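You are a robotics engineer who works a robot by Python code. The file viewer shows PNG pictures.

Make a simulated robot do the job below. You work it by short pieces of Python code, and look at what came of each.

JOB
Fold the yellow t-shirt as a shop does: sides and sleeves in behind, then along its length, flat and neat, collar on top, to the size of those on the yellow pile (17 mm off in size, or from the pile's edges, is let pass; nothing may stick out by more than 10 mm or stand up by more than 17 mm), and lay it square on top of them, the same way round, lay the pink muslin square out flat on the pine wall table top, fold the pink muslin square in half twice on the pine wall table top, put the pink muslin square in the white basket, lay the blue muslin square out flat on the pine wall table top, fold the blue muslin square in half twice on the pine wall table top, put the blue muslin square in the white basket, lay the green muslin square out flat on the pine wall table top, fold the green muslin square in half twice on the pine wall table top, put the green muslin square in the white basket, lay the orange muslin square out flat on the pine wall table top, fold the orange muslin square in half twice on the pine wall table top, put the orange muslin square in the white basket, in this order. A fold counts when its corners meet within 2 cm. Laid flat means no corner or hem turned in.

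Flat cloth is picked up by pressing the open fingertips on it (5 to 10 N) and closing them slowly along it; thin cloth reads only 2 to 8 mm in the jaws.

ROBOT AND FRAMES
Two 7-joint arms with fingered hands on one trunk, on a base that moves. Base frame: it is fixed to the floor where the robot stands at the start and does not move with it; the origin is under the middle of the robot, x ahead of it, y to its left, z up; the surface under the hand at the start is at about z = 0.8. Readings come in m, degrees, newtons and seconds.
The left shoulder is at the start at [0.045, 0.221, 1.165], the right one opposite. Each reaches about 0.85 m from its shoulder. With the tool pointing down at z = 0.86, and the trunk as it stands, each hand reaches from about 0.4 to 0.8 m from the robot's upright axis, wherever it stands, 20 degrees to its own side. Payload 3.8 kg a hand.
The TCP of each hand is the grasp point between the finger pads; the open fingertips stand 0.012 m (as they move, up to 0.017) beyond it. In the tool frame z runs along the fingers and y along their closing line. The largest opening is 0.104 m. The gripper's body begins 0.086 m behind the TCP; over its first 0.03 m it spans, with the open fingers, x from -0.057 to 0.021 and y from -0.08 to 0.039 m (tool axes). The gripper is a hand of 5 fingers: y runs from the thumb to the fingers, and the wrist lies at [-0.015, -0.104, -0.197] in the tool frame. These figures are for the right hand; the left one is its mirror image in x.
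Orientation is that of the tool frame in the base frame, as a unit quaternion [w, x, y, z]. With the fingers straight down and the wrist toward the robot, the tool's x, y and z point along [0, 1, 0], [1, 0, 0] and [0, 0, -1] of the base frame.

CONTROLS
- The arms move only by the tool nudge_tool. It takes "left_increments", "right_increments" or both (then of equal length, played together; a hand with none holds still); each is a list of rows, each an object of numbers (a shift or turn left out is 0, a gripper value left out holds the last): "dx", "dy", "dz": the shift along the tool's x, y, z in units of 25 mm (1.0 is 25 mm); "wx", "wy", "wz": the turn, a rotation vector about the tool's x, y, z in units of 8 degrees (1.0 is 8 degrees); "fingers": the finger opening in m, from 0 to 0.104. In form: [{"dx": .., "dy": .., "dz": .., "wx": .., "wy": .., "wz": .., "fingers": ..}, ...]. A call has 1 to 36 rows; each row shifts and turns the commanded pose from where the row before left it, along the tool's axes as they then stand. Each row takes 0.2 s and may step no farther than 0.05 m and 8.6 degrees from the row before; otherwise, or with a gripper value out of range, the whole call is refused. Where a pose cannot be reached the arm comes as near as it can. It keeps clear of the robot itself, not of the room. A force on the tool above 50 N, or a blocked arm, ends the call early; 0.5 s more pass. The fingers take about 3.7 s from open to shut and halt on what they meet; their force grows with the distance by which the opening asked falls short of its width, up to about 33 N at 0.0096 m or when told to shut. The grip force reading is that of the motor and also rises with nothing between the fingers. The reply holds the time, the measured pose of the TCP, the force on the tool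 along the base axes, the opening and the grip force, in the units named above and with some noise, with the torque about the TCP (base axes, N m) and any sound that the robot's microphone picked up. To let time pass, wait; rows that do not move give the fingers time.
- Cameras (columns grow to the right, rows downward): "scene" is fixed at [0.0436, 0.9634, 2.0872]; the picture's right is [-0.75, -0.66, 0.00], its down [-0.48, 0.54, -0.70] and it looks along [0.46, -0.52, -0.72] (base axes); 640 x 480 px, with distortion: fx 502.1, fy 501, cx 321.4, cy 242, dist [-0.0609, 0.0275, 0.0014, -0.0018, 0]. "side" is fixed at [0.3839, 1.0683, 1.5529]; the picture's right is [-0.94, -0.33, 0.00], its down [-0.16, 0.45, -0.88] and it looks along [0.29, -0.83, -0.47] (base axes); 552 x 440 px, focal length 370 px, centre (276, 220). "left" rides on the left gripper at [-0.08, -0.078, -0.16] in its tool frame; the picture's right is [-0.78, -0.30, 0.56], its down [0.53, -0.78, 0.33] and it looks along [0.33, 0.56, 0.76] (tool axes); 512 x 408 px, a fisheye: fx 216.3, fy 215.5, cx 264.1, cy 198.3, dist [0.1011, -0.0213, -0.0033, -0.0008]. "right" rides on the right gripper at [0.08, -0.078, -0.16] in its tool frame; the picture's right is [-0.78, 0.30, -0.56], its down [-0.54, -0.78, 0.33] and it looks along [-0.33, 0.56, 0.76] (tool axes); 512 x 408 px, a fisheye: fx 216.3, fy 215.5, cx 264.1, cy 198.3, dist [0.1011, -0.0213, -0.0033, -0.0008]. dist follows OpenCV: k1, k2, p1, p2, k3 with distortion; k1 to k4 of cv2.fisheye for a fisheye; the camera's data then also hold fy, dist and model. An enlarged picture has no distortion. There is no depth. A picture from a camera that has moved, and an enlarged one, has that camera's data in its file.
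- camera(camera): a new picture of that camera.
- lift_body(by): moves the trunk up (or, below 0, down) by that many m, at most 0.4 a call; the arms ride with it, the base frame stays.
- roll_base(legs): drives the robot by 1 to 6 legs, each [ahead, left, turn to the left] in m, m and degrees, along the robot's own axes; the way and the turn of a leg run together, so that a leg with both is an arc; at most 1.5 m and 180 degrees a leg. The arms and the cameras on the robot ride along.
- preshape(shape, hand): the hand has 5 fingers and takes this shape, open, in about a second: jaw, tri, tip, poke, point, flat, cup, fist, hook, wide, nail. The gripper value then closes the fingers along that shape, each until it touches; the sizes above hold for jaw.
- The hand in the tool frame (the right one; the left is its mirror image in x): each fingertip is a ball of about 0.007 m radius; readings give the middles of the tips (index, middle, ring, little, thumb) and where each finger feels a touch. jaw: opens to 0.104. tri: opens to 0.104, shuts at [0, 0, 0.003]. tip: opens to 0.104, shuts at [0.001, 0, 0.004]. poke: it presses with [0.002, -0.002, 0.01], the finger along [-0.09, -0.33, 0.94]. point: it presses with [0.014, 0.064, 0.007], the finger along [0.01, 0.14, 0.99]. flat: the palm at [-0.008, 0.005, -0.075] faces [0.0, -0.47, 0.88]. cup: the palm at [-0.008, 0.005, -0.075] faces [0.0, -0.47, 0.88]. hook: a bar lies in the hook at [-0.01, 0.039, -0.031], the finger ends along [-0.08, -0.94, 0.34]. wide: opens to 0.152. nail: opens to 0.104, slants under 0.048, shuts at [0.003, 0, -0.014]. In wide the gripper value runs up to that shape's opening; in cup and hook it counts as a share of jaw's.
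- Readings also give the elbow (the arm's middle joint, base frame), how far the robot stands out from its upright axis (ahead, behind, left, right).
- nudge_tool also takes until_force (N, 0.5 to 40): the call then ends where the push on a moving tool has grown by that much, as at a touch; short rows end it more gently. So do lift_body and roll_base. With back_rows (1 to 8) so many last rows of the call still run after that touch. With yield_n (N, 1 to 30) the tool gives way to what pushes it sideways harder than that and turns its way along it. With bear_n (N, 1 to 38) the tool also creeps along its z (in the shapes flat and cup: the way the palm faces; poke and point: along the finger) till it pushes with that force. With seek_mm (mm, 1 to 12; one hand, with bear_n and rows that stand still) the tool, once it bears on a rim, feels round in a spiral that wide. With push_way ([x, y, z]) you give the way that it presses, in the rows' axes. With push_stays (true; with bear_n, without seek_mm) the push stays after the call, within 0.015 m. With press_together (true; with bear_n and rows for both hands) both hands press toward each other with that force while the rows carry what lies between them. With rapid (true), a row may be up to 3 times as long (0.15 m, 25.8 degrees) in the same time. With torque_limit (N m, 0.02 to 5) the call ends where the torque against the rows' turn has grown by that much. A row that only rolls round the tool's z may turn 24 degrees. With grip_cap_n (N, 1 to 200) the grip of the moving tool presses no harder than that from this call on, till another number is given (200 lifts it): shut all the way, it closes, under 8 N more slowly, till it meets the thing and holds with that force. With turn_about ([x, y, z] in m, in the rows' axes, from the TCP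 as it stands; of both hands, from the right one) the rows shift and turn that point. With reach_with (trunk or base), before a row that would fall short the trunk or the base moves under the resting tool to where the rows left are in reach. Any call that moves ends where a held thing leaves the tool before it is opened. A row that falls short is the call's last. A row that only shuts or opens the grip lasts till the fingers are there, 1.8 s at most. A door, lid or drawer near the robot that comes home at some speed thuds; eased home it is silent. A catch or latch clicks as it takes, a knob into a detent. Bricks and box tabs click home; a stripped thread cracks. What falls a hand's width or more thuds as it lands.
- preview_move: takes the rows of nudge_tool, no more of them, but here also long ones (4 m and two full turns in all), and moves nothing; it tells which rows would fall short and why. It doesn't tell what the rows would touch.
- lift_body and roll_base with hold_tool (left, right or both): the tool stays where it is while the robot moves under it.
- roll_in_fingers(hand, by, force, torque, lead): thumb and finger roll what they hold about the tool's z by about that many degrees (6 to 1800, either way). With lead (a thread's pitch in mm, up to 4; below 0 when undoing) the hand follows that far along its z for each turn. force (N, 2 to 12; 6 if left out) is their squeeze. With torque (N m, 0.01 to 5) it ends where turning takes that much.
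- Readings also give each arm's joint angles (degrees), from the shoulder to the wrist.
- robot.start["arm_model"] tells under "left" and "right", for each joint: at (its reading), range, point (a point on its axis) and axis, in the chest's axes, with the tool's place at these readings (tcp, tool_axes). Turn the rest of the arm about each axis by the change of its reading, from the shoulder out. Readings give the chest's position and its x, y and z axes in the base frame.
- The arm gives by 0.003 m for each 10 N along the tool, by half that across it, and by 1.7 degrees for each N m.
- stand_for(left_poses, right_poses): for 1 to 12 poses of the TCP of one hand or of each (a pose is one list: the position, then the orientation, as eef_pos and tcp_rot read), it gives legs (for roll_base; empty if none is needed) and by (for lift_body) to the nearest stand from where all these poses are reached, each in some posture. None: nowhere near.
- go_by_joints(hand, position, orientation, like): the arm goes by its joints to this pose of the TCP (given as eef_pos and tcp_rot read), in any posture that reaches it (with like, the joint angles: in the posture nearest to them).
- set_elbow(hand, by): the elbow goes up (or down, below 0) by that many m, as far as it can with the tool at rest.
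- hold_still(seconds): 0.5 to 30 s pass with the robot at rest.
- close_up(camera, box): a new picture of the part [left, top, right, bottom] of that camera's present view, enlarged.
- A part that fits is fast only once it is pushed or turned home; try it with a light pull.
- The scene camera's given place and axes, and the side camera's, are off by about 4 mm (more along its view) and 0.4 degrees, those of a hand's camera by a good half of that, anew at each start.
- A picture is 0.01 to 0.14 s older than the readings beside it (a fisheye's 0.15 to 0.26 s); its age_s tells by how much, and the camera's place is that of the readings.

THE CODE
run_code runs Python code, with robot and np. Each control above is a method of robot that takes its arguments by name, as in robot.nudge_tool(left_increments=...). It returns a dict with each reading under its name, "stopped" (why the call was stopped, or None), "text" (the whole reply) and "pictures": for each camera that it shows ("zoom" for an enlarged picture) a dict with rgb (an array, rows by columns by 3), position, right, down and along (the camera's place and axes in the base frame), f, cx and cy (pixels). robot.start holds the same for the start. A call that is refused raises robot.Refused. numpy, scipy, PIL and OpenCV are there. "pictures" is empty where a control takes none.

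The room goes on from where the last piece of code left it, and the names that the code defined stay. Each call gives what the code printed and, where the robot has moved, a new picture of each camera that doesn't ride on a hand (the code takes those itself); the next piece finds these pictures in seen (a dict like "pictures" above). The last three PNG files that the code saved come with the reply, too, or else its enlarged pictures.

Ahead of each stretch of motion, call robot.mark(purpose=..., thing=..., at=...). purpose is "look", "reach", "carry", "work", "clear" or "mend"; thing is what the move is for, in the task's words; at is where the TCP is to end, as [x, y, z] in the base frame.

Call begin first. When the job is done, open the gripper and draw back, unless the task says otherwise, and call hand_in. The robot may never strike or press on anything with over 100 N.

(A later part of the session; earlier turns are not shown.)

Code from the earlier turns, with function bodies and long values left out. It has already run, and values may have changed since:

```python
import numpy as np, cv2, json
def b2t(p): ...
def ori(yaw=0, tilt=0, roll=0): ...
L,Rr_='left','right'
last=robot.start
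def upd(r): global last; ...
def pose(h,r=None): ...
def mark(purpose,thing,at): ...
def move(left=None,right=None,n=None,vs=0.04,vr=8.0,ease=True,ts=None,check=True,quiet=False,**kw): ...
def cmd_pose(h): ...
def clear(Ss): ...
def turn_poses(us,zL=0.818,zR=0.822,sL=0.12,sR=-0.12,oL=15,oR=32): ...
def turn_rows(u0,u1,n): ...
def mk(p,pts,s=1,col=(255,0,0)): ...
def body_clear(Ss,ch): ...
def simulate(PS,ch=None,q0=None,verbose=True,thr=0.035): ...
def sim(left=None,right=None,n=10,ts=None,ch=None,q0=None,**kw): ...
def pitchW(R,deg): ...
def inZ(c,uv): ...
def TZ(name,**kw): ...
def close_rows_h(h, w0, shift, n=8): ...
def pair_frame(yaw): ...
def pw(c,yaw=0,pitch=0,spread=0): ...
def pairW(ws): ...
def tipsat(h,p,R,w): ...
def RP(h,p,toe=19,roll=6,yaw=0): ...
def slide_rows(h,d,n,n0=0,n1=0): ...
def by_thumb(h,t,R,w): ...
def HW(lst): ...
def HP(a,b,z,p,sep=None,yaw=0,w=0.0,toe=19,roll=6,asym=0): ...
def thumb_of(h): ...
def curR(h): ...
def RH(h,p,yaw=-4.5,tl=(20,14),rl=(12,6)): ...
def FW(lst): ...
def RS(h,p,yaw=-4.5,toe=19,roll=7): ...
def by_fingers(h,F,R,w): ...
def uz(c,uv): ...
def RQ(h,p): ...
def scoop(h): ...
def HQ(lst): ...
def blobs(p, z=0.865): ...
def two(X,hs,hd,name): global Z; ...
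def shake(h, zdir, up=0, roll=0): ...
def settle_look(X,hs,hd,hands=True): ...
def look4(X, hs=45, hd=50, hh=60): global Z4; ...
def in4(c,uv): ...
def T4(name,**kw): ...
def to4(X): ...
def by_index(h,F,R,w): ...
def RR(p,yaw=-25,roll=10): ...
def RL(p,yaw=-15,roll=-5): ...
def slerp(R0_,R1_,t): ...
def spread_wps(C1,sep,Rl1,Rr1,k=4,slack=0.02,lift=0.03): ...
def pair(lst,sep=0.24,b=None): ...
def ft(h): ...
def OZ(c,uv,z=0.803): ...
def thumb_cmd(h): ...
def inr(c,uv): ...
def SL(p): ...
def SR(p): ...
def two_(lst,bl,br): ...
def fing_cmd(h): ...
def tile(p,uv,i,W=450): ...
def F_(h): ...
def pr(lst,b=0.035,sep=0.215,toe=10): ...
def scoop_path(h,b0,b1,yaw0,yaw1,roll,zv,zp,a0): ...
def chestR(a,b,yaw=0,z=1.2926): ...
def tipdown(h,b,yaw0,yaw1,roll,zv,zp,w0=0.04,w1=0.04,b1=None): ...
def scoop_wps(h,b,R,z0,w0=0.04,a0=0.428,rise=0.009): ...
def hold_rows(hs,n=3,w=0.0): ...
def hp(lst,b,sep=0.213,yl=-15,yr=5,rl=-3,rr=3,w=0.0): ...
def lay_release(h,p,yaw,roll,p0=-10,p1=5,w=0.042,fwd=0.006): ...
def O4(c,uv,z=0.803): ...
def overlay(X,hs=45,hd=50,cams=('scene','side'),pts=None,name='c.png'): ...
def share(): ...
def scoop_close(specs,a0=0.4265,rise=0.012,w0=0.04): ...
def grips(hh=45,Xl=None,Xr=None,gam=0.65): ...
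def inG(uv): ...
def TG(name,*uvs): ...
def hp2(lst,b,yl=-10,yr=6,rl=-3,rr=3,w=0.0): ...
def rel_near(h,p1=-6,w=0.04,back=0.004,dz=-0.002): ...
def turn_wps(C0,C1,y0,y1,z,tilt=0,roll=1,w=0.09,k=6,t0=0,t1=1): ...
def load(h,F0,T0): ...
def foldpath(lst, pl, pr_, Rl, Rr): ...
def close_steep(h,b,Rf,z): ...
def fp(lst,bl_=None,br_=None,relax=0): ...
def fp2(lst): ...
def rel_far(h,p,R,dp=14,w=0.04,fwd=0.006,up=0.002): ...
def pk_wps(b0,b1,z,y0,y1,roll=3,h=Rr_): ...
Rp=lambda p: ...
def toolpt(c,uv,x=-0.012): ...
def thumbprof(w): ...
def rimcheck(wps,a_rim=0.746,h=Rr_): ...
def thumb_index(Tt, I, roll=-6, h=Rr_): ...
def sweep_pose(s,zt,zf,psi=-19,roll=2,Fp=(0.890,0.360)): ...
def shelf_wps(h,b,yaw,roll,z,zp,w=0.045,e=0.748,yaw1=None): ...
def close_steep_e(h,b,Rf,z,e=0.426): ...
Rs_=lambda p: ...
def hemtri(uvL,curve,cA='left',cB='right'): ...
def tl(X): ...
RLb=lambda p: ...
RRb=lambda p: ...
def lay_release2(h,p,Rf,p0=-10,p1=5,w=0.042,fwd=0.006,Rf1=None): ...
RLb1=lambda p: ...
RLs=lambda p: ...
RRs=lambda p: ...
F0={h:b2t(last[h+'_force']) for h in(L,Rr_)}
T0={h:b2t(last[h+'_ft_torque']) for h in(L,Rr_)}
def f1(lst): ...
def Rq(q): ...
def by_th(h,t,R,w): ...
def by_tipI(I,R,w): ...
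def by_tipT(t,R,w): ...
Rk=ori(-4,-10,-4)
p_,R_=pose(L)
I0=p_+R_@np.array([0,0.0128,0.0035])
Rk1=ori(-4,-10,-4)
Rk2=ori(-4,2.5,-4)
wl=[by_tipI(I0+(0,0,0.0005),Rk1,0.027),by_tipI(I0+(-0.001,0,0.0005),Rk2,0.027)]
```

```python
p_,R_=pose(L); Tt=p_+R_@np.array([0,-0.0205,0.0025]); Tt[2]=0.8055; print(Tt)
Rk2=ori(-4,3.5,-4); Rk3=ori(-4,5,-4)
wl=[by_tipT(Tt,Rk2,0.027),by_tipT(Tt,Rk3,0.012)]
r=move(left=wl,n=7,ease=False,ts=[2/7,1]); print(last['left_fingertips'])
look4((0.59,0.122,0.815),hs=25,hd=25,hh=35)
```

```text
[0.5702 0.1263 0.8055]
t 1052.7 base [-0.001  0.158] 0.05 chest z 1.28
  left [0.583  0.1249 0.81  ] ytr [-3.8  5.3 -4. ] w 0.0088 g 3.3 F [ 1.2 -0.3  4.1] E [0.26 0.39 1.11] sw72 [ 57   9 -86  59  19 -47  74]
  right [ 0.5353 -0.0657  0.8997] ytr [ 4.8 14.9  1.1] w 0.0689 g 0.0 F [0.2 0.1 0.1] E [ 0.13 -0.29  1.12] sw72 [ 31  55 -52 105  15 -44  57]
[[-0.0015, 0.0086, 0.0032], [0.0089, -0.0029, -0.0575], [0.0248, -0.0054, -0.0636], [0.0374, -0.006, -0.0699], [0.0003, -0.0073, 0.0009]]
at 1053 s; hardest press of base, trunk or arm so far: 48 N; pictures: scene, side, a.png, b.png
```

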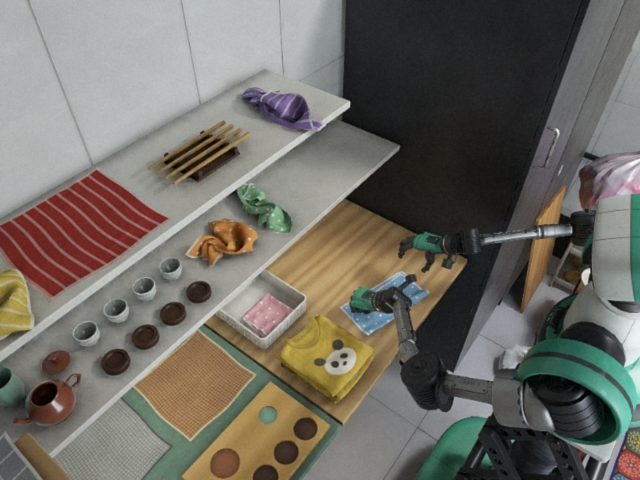

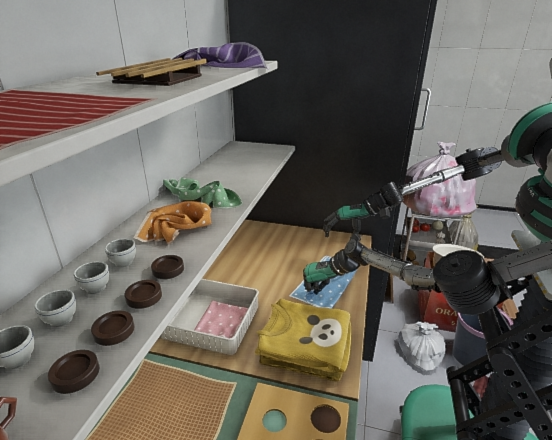

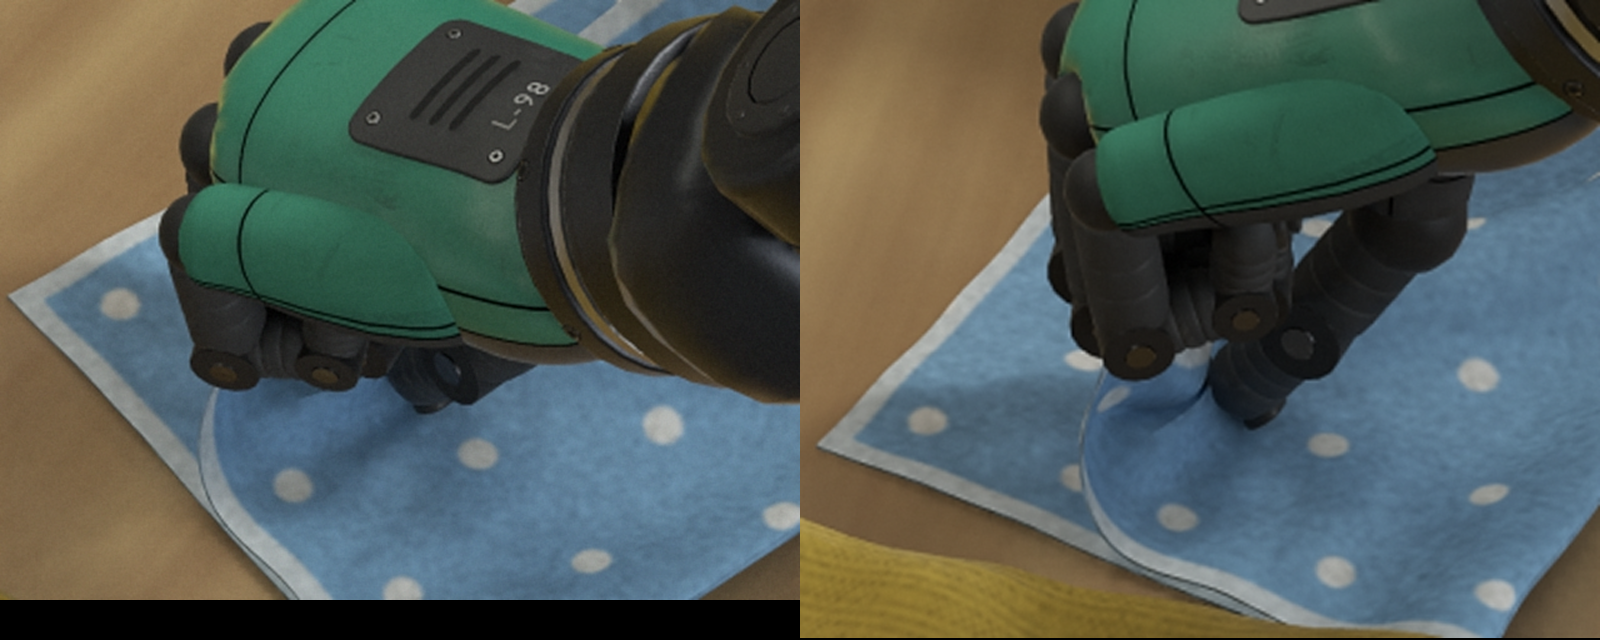

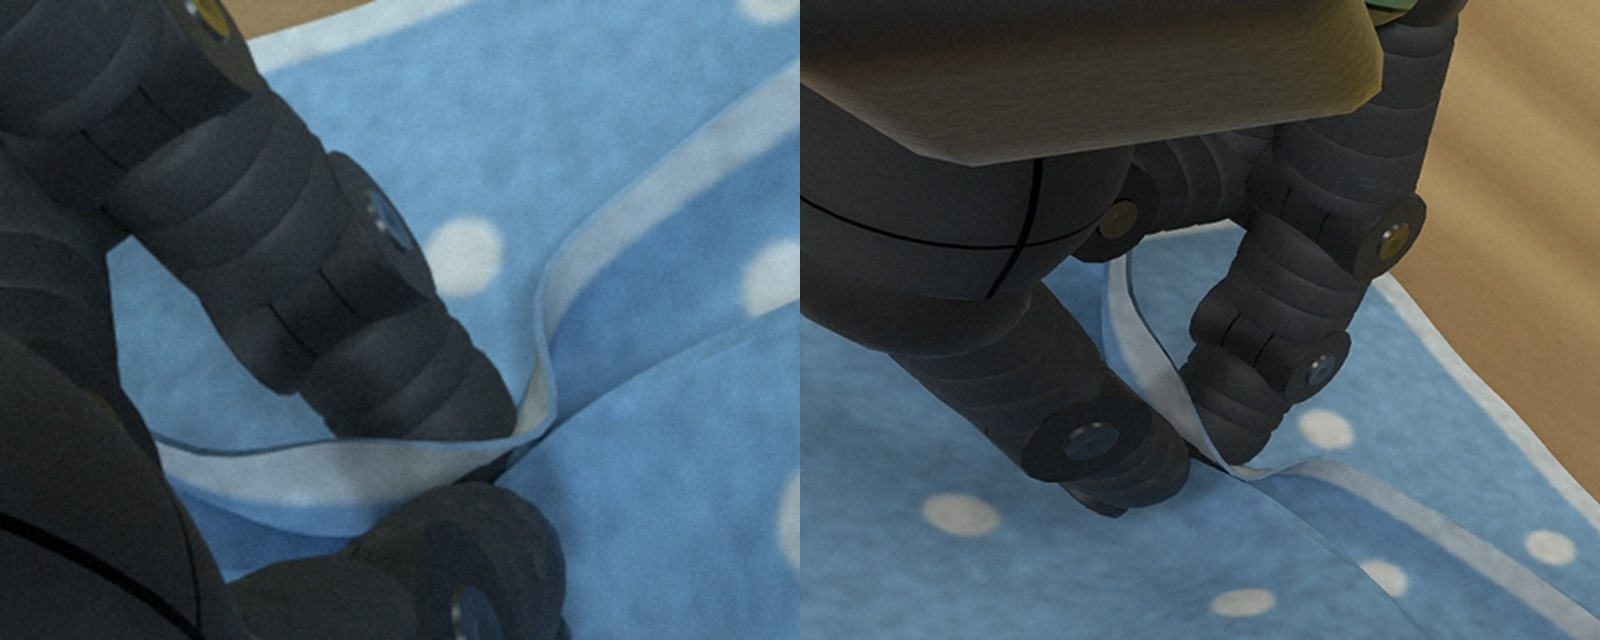

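```python
p_,R_=cmd_pose(L)[:2]
wl=[(p_+np.array([-0.002,0,0.001]),R_,0.0),(p_+np.array([-0.002,0,0.002]),R_,0.0),(p_+np.array([-0.006,0,0.022]),R_,0.0)]
r=move(left=wl,n=9,ease=False,ts=[3/9,5/9,1]); print(last['left_fingertips'])
look4((0.58,0.11,0.82),hs=45,hd=45,hh=55)
```

```text
t 1055.0 base [-0.001  0.158] 0.05 chest z 1.279
  left [0.5763 0.1247 0.8305] ytr [-3.8  5.3 -4. ] w 0.0049 g 13.7 F [0.1 0.1 0.3] E [0.27 0.41 1.12] sw73 [ 59  12 -86  66  20 -51  75]
  right [ 0.5355 -0.0655  0.8998] ytr [ 4.8 14.9  1.1] w 0.0689 g 0.1 F [ 0.2 -0.   0. ] E [ 0.13 -0.29  1.12] sw72 [ 31  55 -52 105  15 -44  57]
[[-0.0015, 0.0086, 0.0032], [0.0087, -0.0015, -0.0583], [0.0246, -0.0036, -0.0651], [0.0374, -0.006, -0.0699], [0.0002, -0.0067, 0.002]]
at 1055 s; hardest press of base, trunk or arm so far: 48 N; pictures: scene, side, a.png, b.png
```

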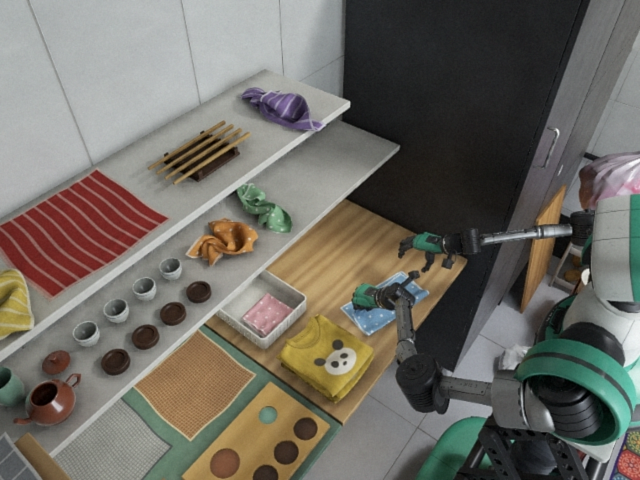

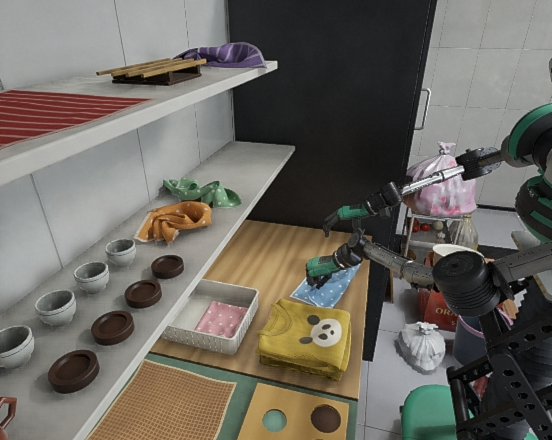

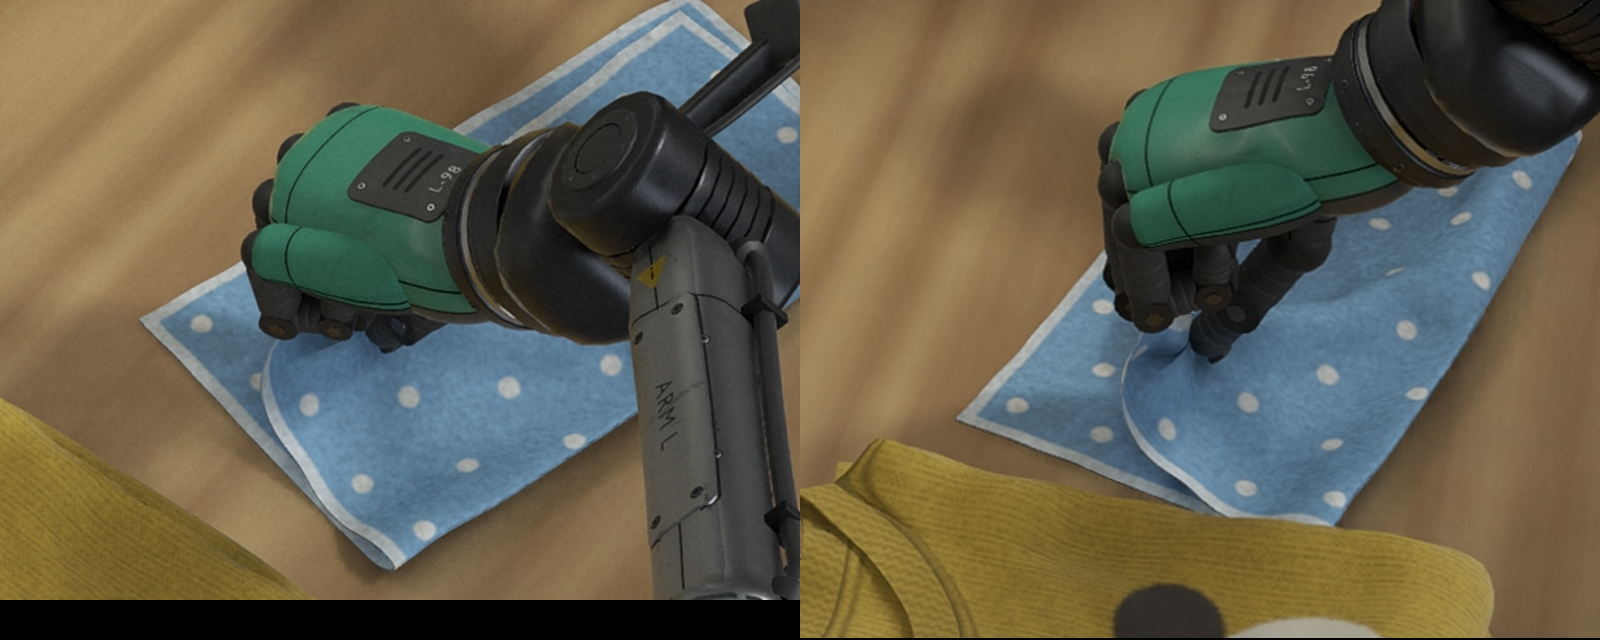

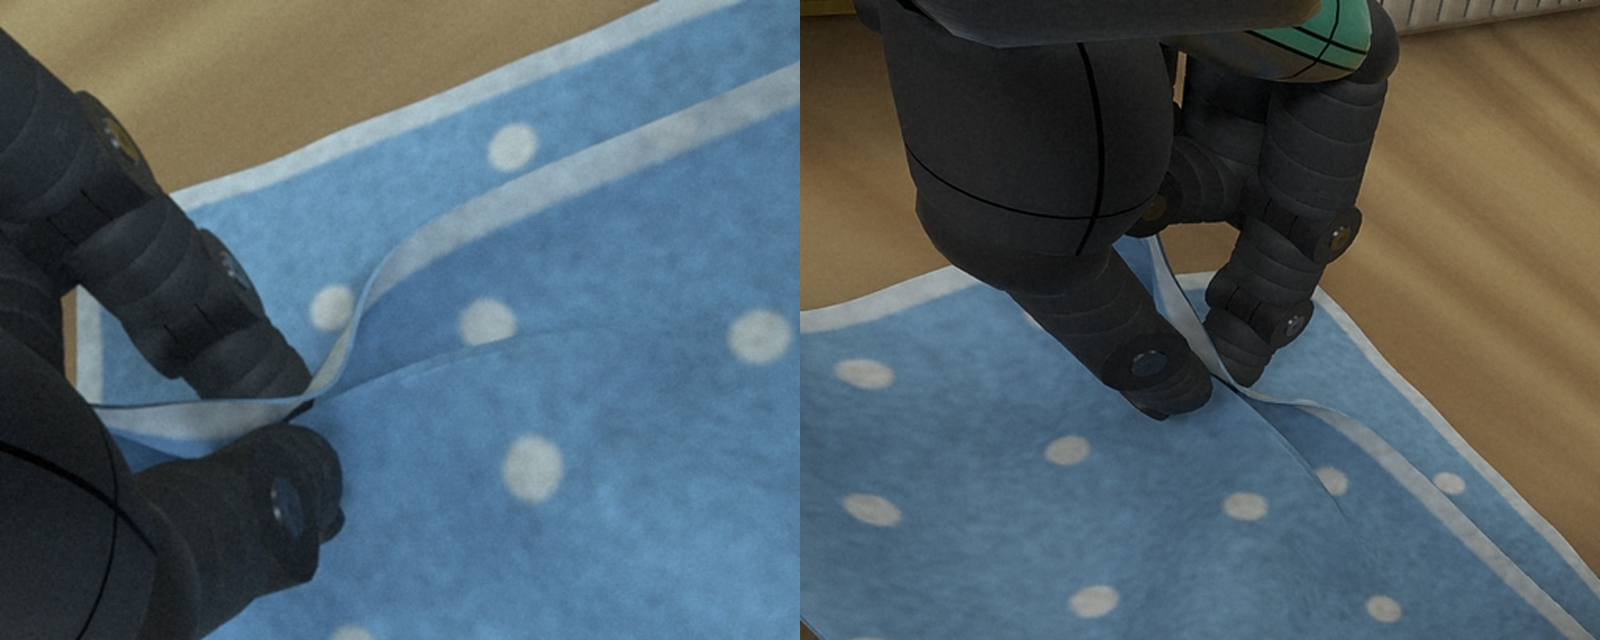

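```python
Rk=ori(-5,-2,-4)
wl=[((0.562,0.131,0.875),ori(-5,3,-4),0.0),((0.545,0.138,0.925),Rk,0.0)]
r=move(left=wl,n=8)
look4((0.55,0.05,0.84),hs=70,hd=75,hh=120)
```

```text
t 1057.0 base [-0.001  0.158] 0.05 chest z 1.28
  left [0.5453 0.1386 0.9252] ytr [-4.9 -1.8 -4.2] w 0.001 g 14.2 F [ 0.4 -0.3  0.5] E [0.28 0.45 1.16] sw73 [ 66  21 -82  85  36 -66  67]
  right [ 0.5355 -0.0656  0.8994] ytr [ 4.8 14.8  1.2] w 0.0689 g 0.1 F [ 0.3 -0.   0. ] E [ 0.13 -0.29  1.12] sw72 [ 31  55 -52 105  15 -44  57]
at 1058 s; hardest press of base, trunk or arm so far: 48 N; pictures: scene, side, a.png, b.png
```

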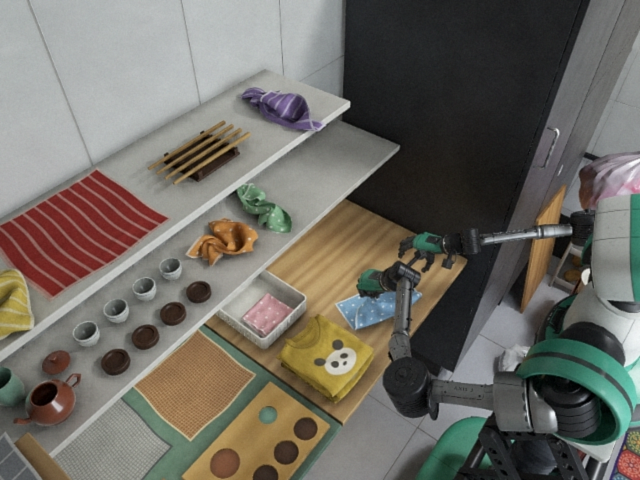

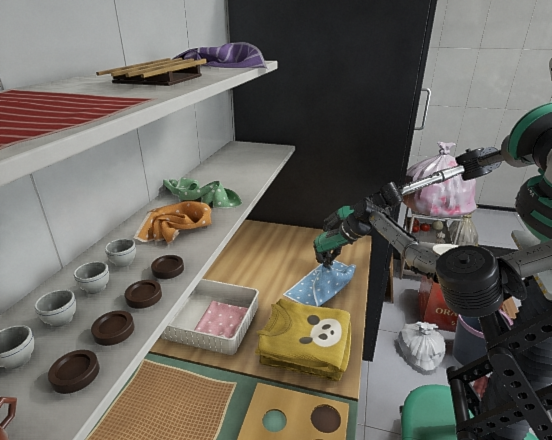

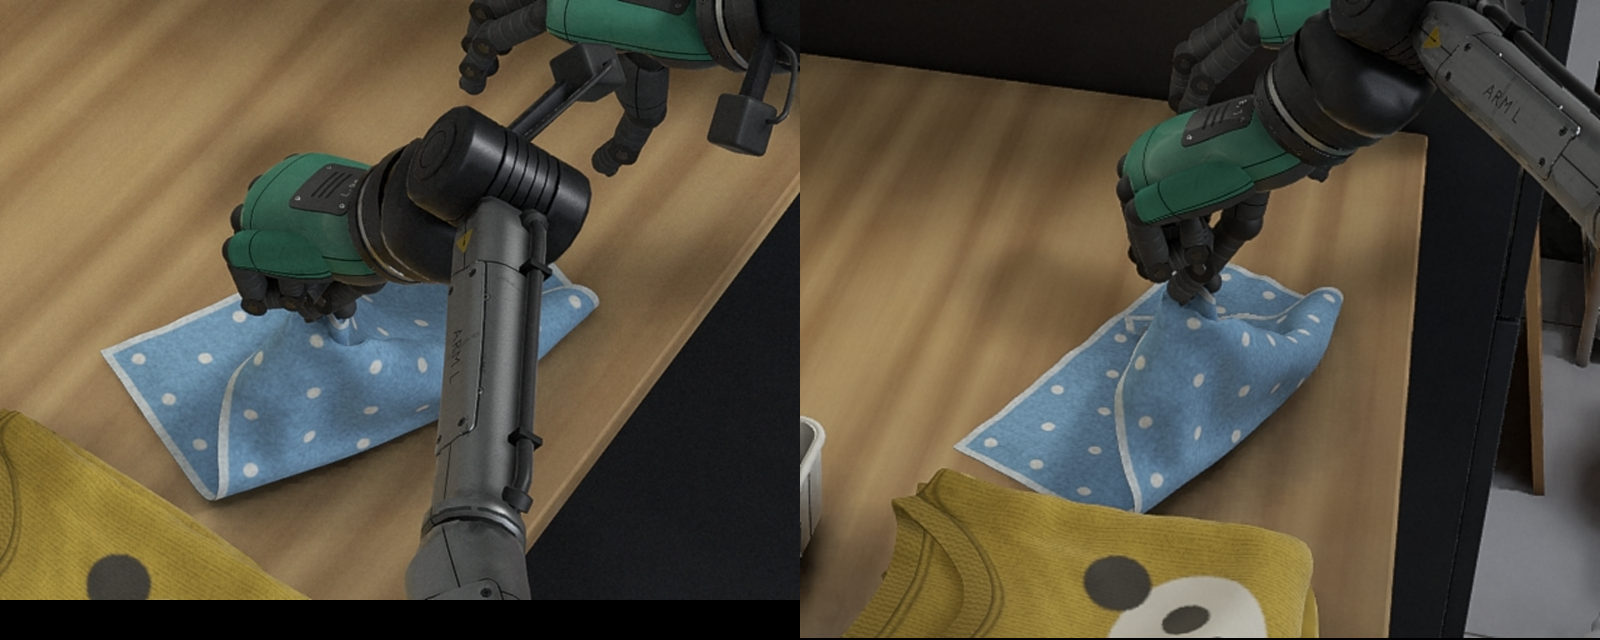

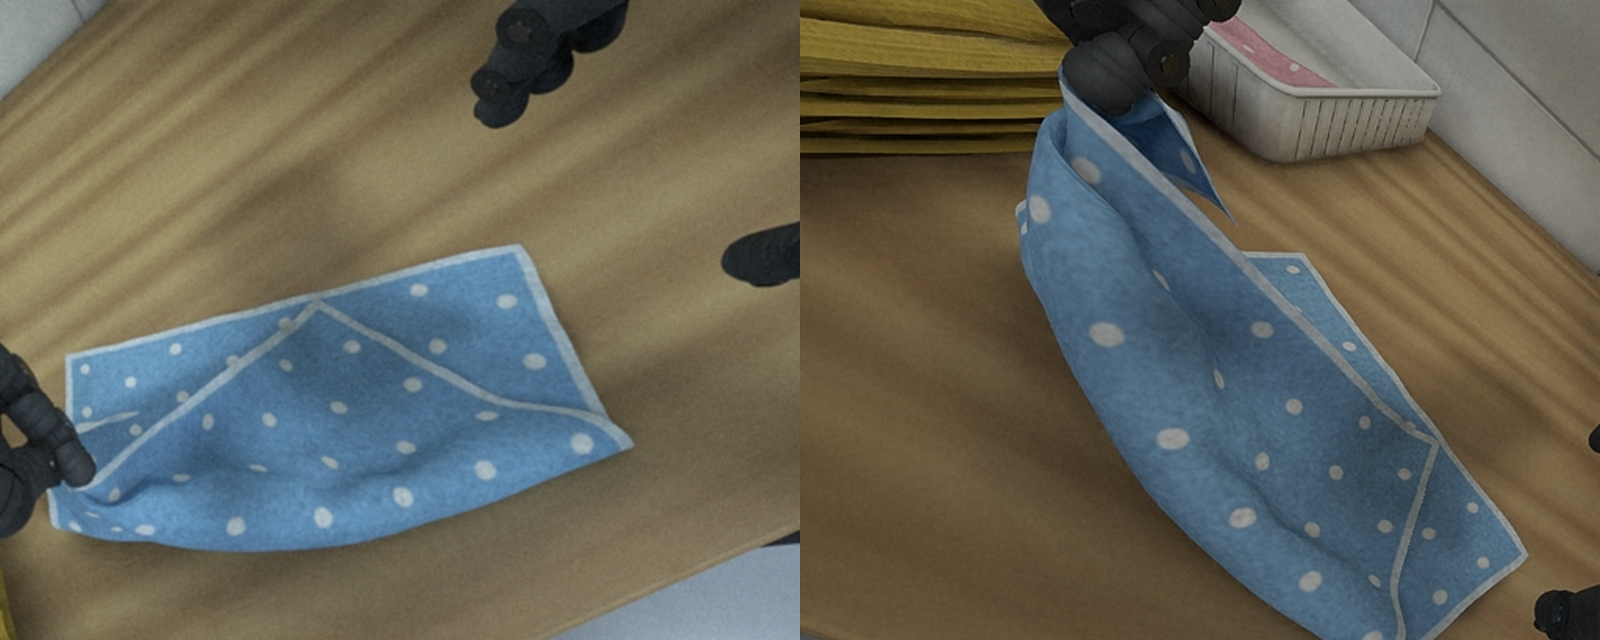

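```python
FL=T4('FL',scene=(101,352),side=(953,448)); FR=O4('left',(521,244)); O4('right',(1529,556))
fL=T4('foldL',scene=(215,499),side=(1140,513)); fR=T4('foldR',scene=(599,300),side=(1343,296),left=(633,448))
NRt=T4('NR',left=(319,298),right=(1440,444)); T4('NL',left=(138,412),right=(1236,224))
print(np.linalg.norm((FL-fL)[:2]),np.linalg.norm((FR-fR)[:2]),np.linalg.norm((FL-FR)[:2]))
v_=(FL-FR)*[1,1,0]; v_/=np.linalg.norm(v_); u_=np.array([v_[1],-v_[0],0]); print(u_,np.degrees(np.arctan2(u_[1],u_[0])))
```

```text
FL [0.6793 0.1563 0.7999] [array([0.1, 0.1]), array([0.2, 0. ])]
left (521, 244) [ 0.5616 -0.0804  0.803 ]
right (1529, 556) [ 0.5652 -0.0782  0.803 ]
foldL [0.5613 0.2158 0.8289] [array([0.3, 0.6]), array([-0.2, -0.3])]
foldR [ 0.4689 -0.0349  0.816 ] [array([1.6, 1.3]), array([ 2.4, -0.3]), array([-6.2, -4.2])]
NR [0.5917 0.0077 0.8156] [array([-0.3,  1.3]), array([ 1.2, -0.2])]
NL [0.5548 0.1118 0.9016] [array([-0.3,  3. ]), array([4.2, 0.4])]
0.1322000140598784 0.10331238024643362 0.2643715573888296
[ 0.8954 -0.4453  0.    ] -26.443653193235253
at 1058 s; hardest press of base, trunk or arm so far: 48 N; pictures: none, as the robot has not moved
```

```python
Rk=ori(-16,-9,-4)
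wl=[((0.568,0.120,0.895),ori(-10,-5,-4),0.0),((0.592,0.101,0.855),Rk,0.0)]
wr=[((0.50,-0.12,0.915),ori(8,14,1),0.075)]
e=sim(left=wl,right=wr,n=9)
r=move(left=wl,right=wr,n=9)
look4((0.57,0.05,0.82),hs=70,hd=75,hh=120)
```

```text
err {'left': 0, 'right': 0.0001} arm-arm (0.063, 'cam', 'cam', 0) {}
   left [ 65.   0. -81.  43.  53. -51.  34.] sw71 E [0.28 0.35 1.15]
   right [ 28.  69. -51. 111.  23. -36.  55.] sw85 E [ 0.09 -0.33  1.17]
t 1059.8 base [-0.001  0.158] 0.05 chest z 1.28
  left [0.5914 0.1011 0.8546] ytr [-16.2  -9.3  -4. ] w 0.001 g 13.3 F [ 0.9 -0.3  0.5] E [0.28 0.35 1.15] sw70 [ 65   0 -80  43  52 -51  34]
  right [ 0.5001 -0.1203  0.9155] ytr [ 7.9 14.1  0.9] w 0.0738 g 0.0 F [ 0.4 -0.1  0. ] E [ 0.09 -0.33  1.17] sw84 [ 27  69 -51 112  23 -36  55]
at 1060 s; hardest press of base, trunk or arm so far: 48 N; pictures: scene, side, a.png, b.png
```

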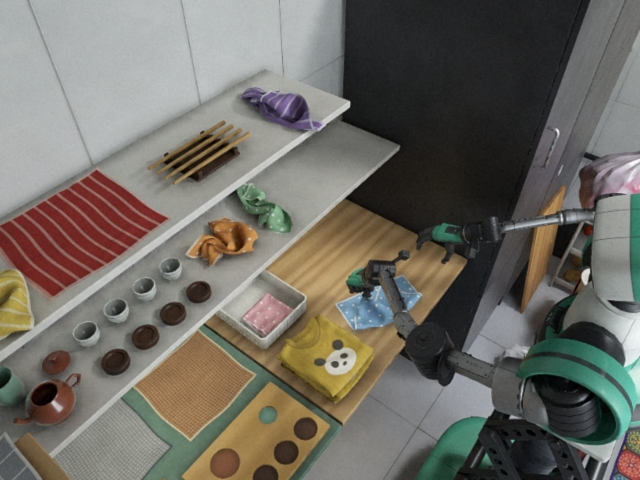

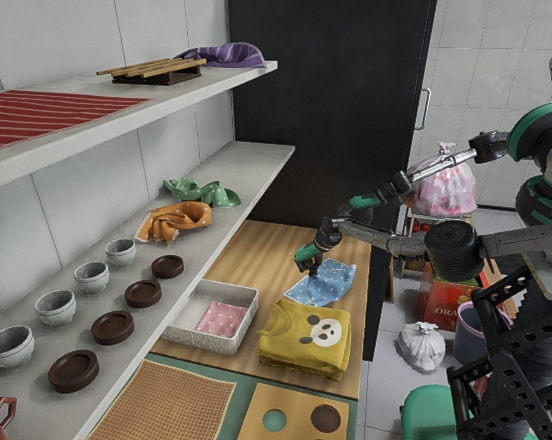

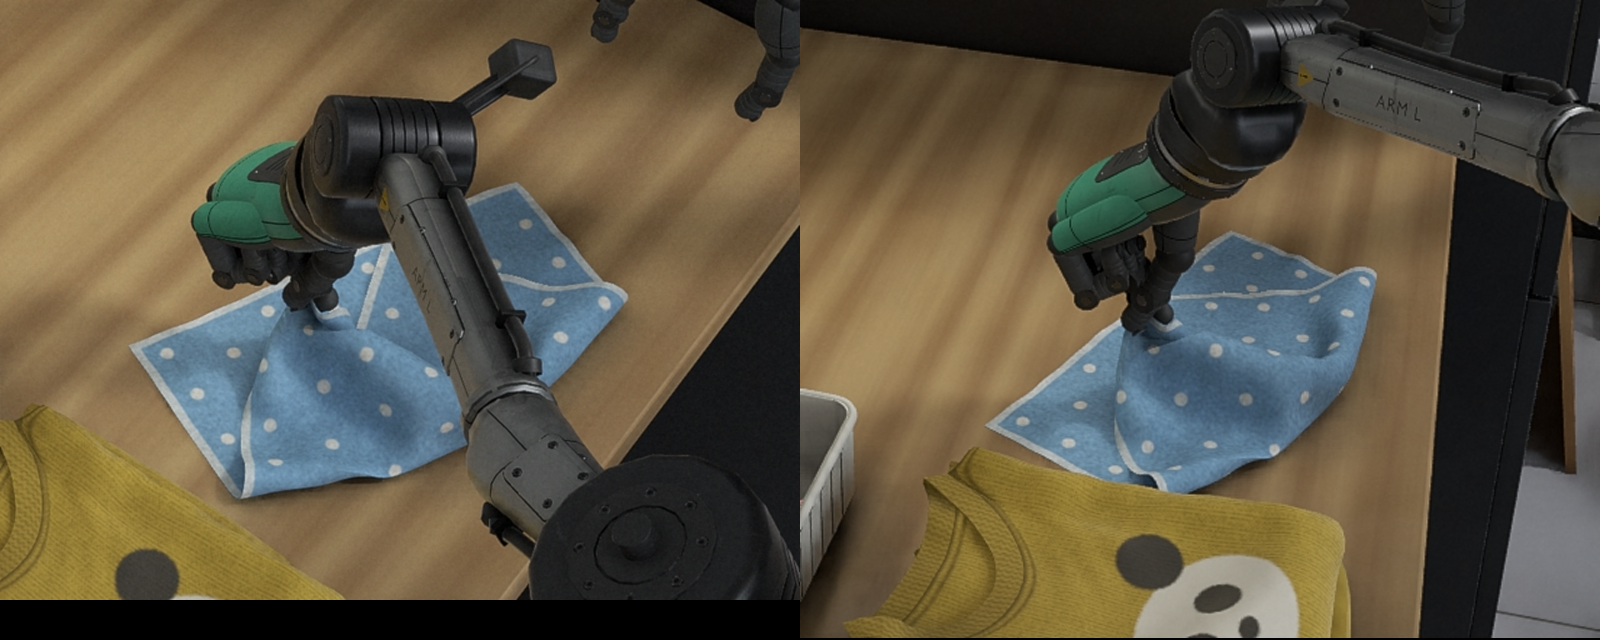

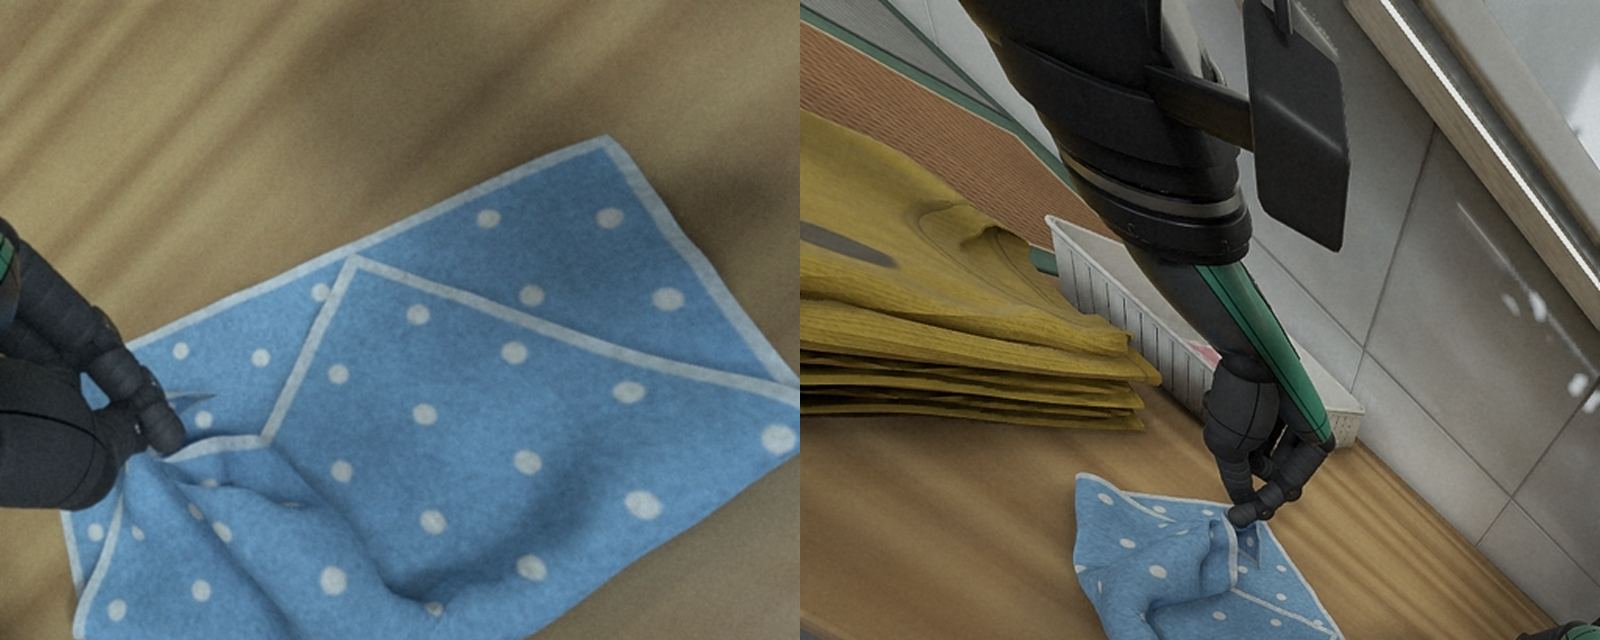

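```python
p1=np.array((0.545,0.135,0.868)); Rk=ori(-14,0,-4)
wl=[((0.570,0.118,0.868),ori(-15,-5,-4),0.0),(p1,Rk,0.0),(p1,Rk,0.03)]
r=move(left=wl,n=12,ease=False,ts=[3/12,6/12,1])
look4((0.56,0.06,0.82),hs=70,hd=75,hh=120)
```

```text
t 1068.7 base [-0.001  0.158] 0.05 chest z 1.279
  left [0.5451 0.1348 0.8681] ytr [-14.3   0.   -4.1] w 0.0276 g 0.0 F [ 0.5 -0.1  0.3] E [0.27 0.45 1.14] sw74 [ 61  21 -84  79  34 -53  59]
  right [ 0.5001 -0.1202  0.9155] ytr [ 7.9 13.9  0.9] w 0.0738 g 0.1 F [ 0.4 -0.1 -0.1] E [ 0.09 -0.33  1.17] sw84 [ 27  69 -51 112  23 -36  55]
at 1069 s; hardest press of base, trunk or arm so far: 48 N; pictures: scene, side, a.png, b.png
```

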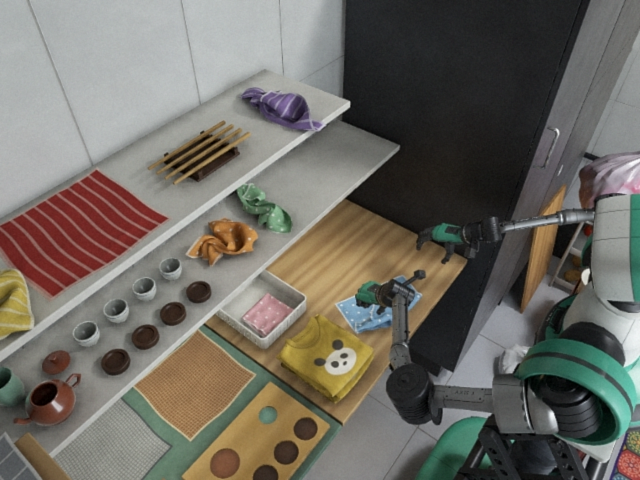

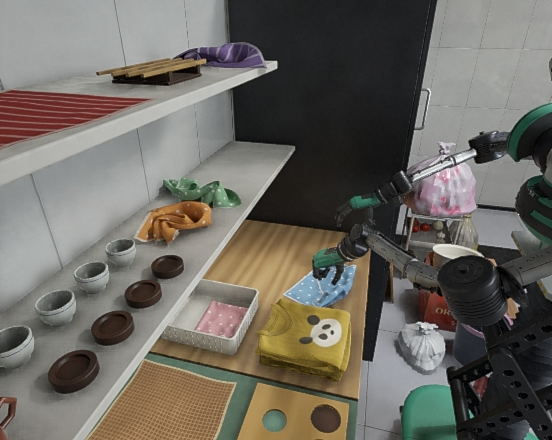

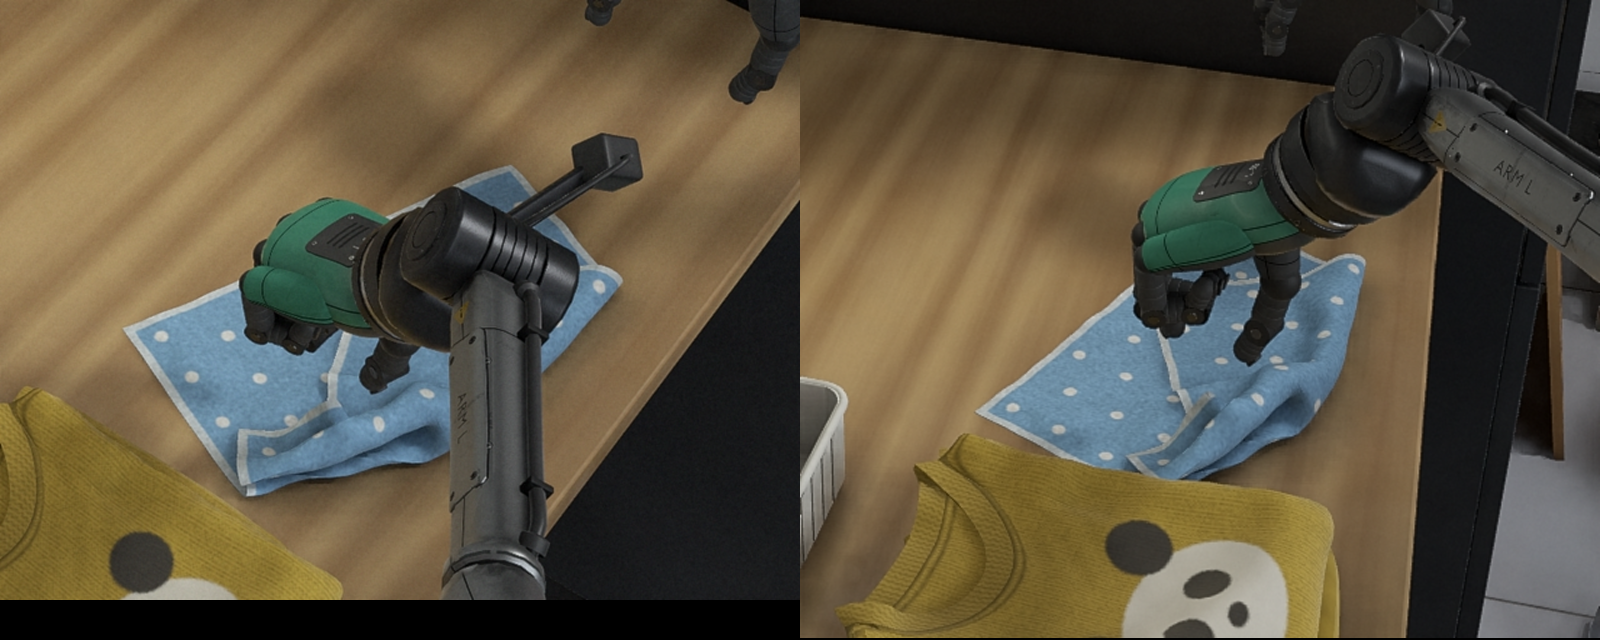

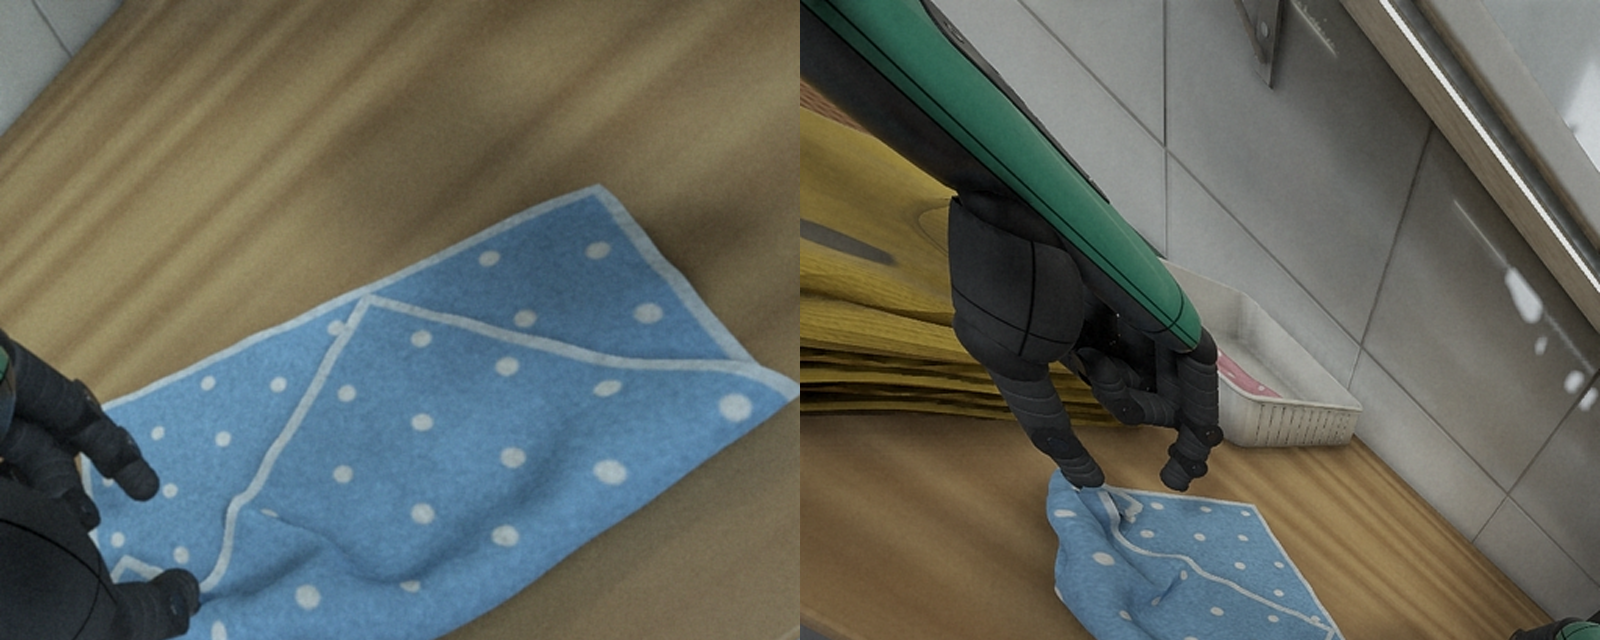

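```python
FL=O4('scene',(123,329)); O4('side',(974,411)); FR=O4('scene',(512,165))
v_=(FL-FR)*[1,1,0]; v_/=np.linalg.norm(v_); u_=np.array([v_[1],-v_[0],0]); az=np.degrees(np.arctan2(u_[1],u_[0])); print(az)
M=(FL+FR)/2; G0=M-0.065*u_; G1=np.array([0.443+0.065,0.03,0]); Gm=np.array([0.565,0.035,0])
tot=-180-az; y0=az+90
def halfturn(z,k=11,off=0.033,tilt=0.5,w=0.095):
    out=[]
    for t in np.linspace(0,1,k+1):
        th=np.radians(az+tot*t); s1=np.clip(t/0.4,0,1); s2=np.clip((t-0.6)/0.4,0,1); s1=s1*s1*(3-2*s1); s2=s2*s2*(3-2*s2)
        G=G0+(Gm-G0)*s1+(G1-Gm)*s2; c=G+off*np.array([np.cos(th),np.sin(th),0])
        out.append(((c[0],c[1],z),ori(y0+tot*t,tilt,1),w))
    return out
Wt=halfturn(0.8095)
parkL=((0.41,0.235,0.90),ori(-20,30,-2),0.06)
wl=[((0.50,0.17,0.905),ori(-15,12,-3),0.04),parkL]
wr=[((0.56,-0.03,0.885),ori(40,6,1),0.09),(np.array(Wt[0][0])+(0,0,0.03),Wt[0][1],0.095)]
e=sim(left=wl,right=wr,n=14); q=e[3]
e2=sim(right=Wt,left=[parkL],n=30,q0=q); print({k:v for k,v in e2[2].items() if v[0]<0.08})
```

```text
scene (123, 329) [0.6783 0.1582 0.803 ]
side (974, 411) [0.6795 0.1584 0.803 ]
scene (512, 165) [ 0.5674 -0.0798  0.803 ]
-24.99419688852971
err {'left': 0, 'right': 0.0001} arm-arm (0.11, 'cam', 'cam', 1) {}
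   left [ 38.  57. -86. 124. -32. -49.  95.] sw77 E [0.13 0.61 1.13]
   right [ 59.  20. -67.  44.  95. -52. -59.] sw68 E [ 0.26 -0.14  1.13]
err {'left': 0, 'right': 0.0002} arm-arm (0.073, 'palm', 'wrist', 29) {}
   left [ 38.  57. -86. 124. -32. -49.  95.] sw77 E [0.13 0.61 1.13]
   right [  40.    7.  -56.   66.    7. -110.  131.] sw41 E [ 0.21 -0.08  1.06]
{('left', 'pile'): (0.063, 'knuck', 0), ('right', 'fridge'): (0.066, 'elbow', 7), ('right', 'table'): (0.034, 'knuck', 1)}
at 1069 s; hardest press of base, trunk or arm so far: 48 N; pictures: none, as the robot has not moved
```

```python
mark('mend','blue muslin square',Wt[-1][0])
r=move(left=wl,right=wr,n=14,quiet=True)
r=upd(robot.preshape(shape='jaw',hand='left'))
F0[Rr_]=b2t(last['right_force']); T0[Rr_]=b2t(last['right_ft_torque'])
r=move(right=[(np.array(Wt[0][0])+(0,0,0.0005),Wt[0][1],0.095)],n=6)
load(Rr_,F0[Rr_],T0[Rr_])
look4((0.58,0.05,0.81),hs=70,hd=75,hh=120)
```

```text
t 1075.3 base [-0.001  0.158] 0.05 chest z 1.279
  left [0.4107 0.2351 0.9004] ytr [-20.   29.8  -2.2] w 0.0983 g 0.0 F [-0.2  0.   0.7] E [0.13 0.61 1.13] sw77 [ 39  58 -87 124 -31 -49  95]
  right [0.5934 0.0532 0.8109] ytr [65.   0.6  1.2] w 0.0941 g 0.1 F [0.2 0.1 1.1] E [ 0.27 -0.12  1.13] sw64 [ 58  15 -64  35  95 -51 -66]
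right Fz 1.1 load at tool x,y [-0.005 -0.066]
at 1075 s; hardest press of base, trunk or arm so far: 48 N; pictures: scene, side, a.png, b.png
```

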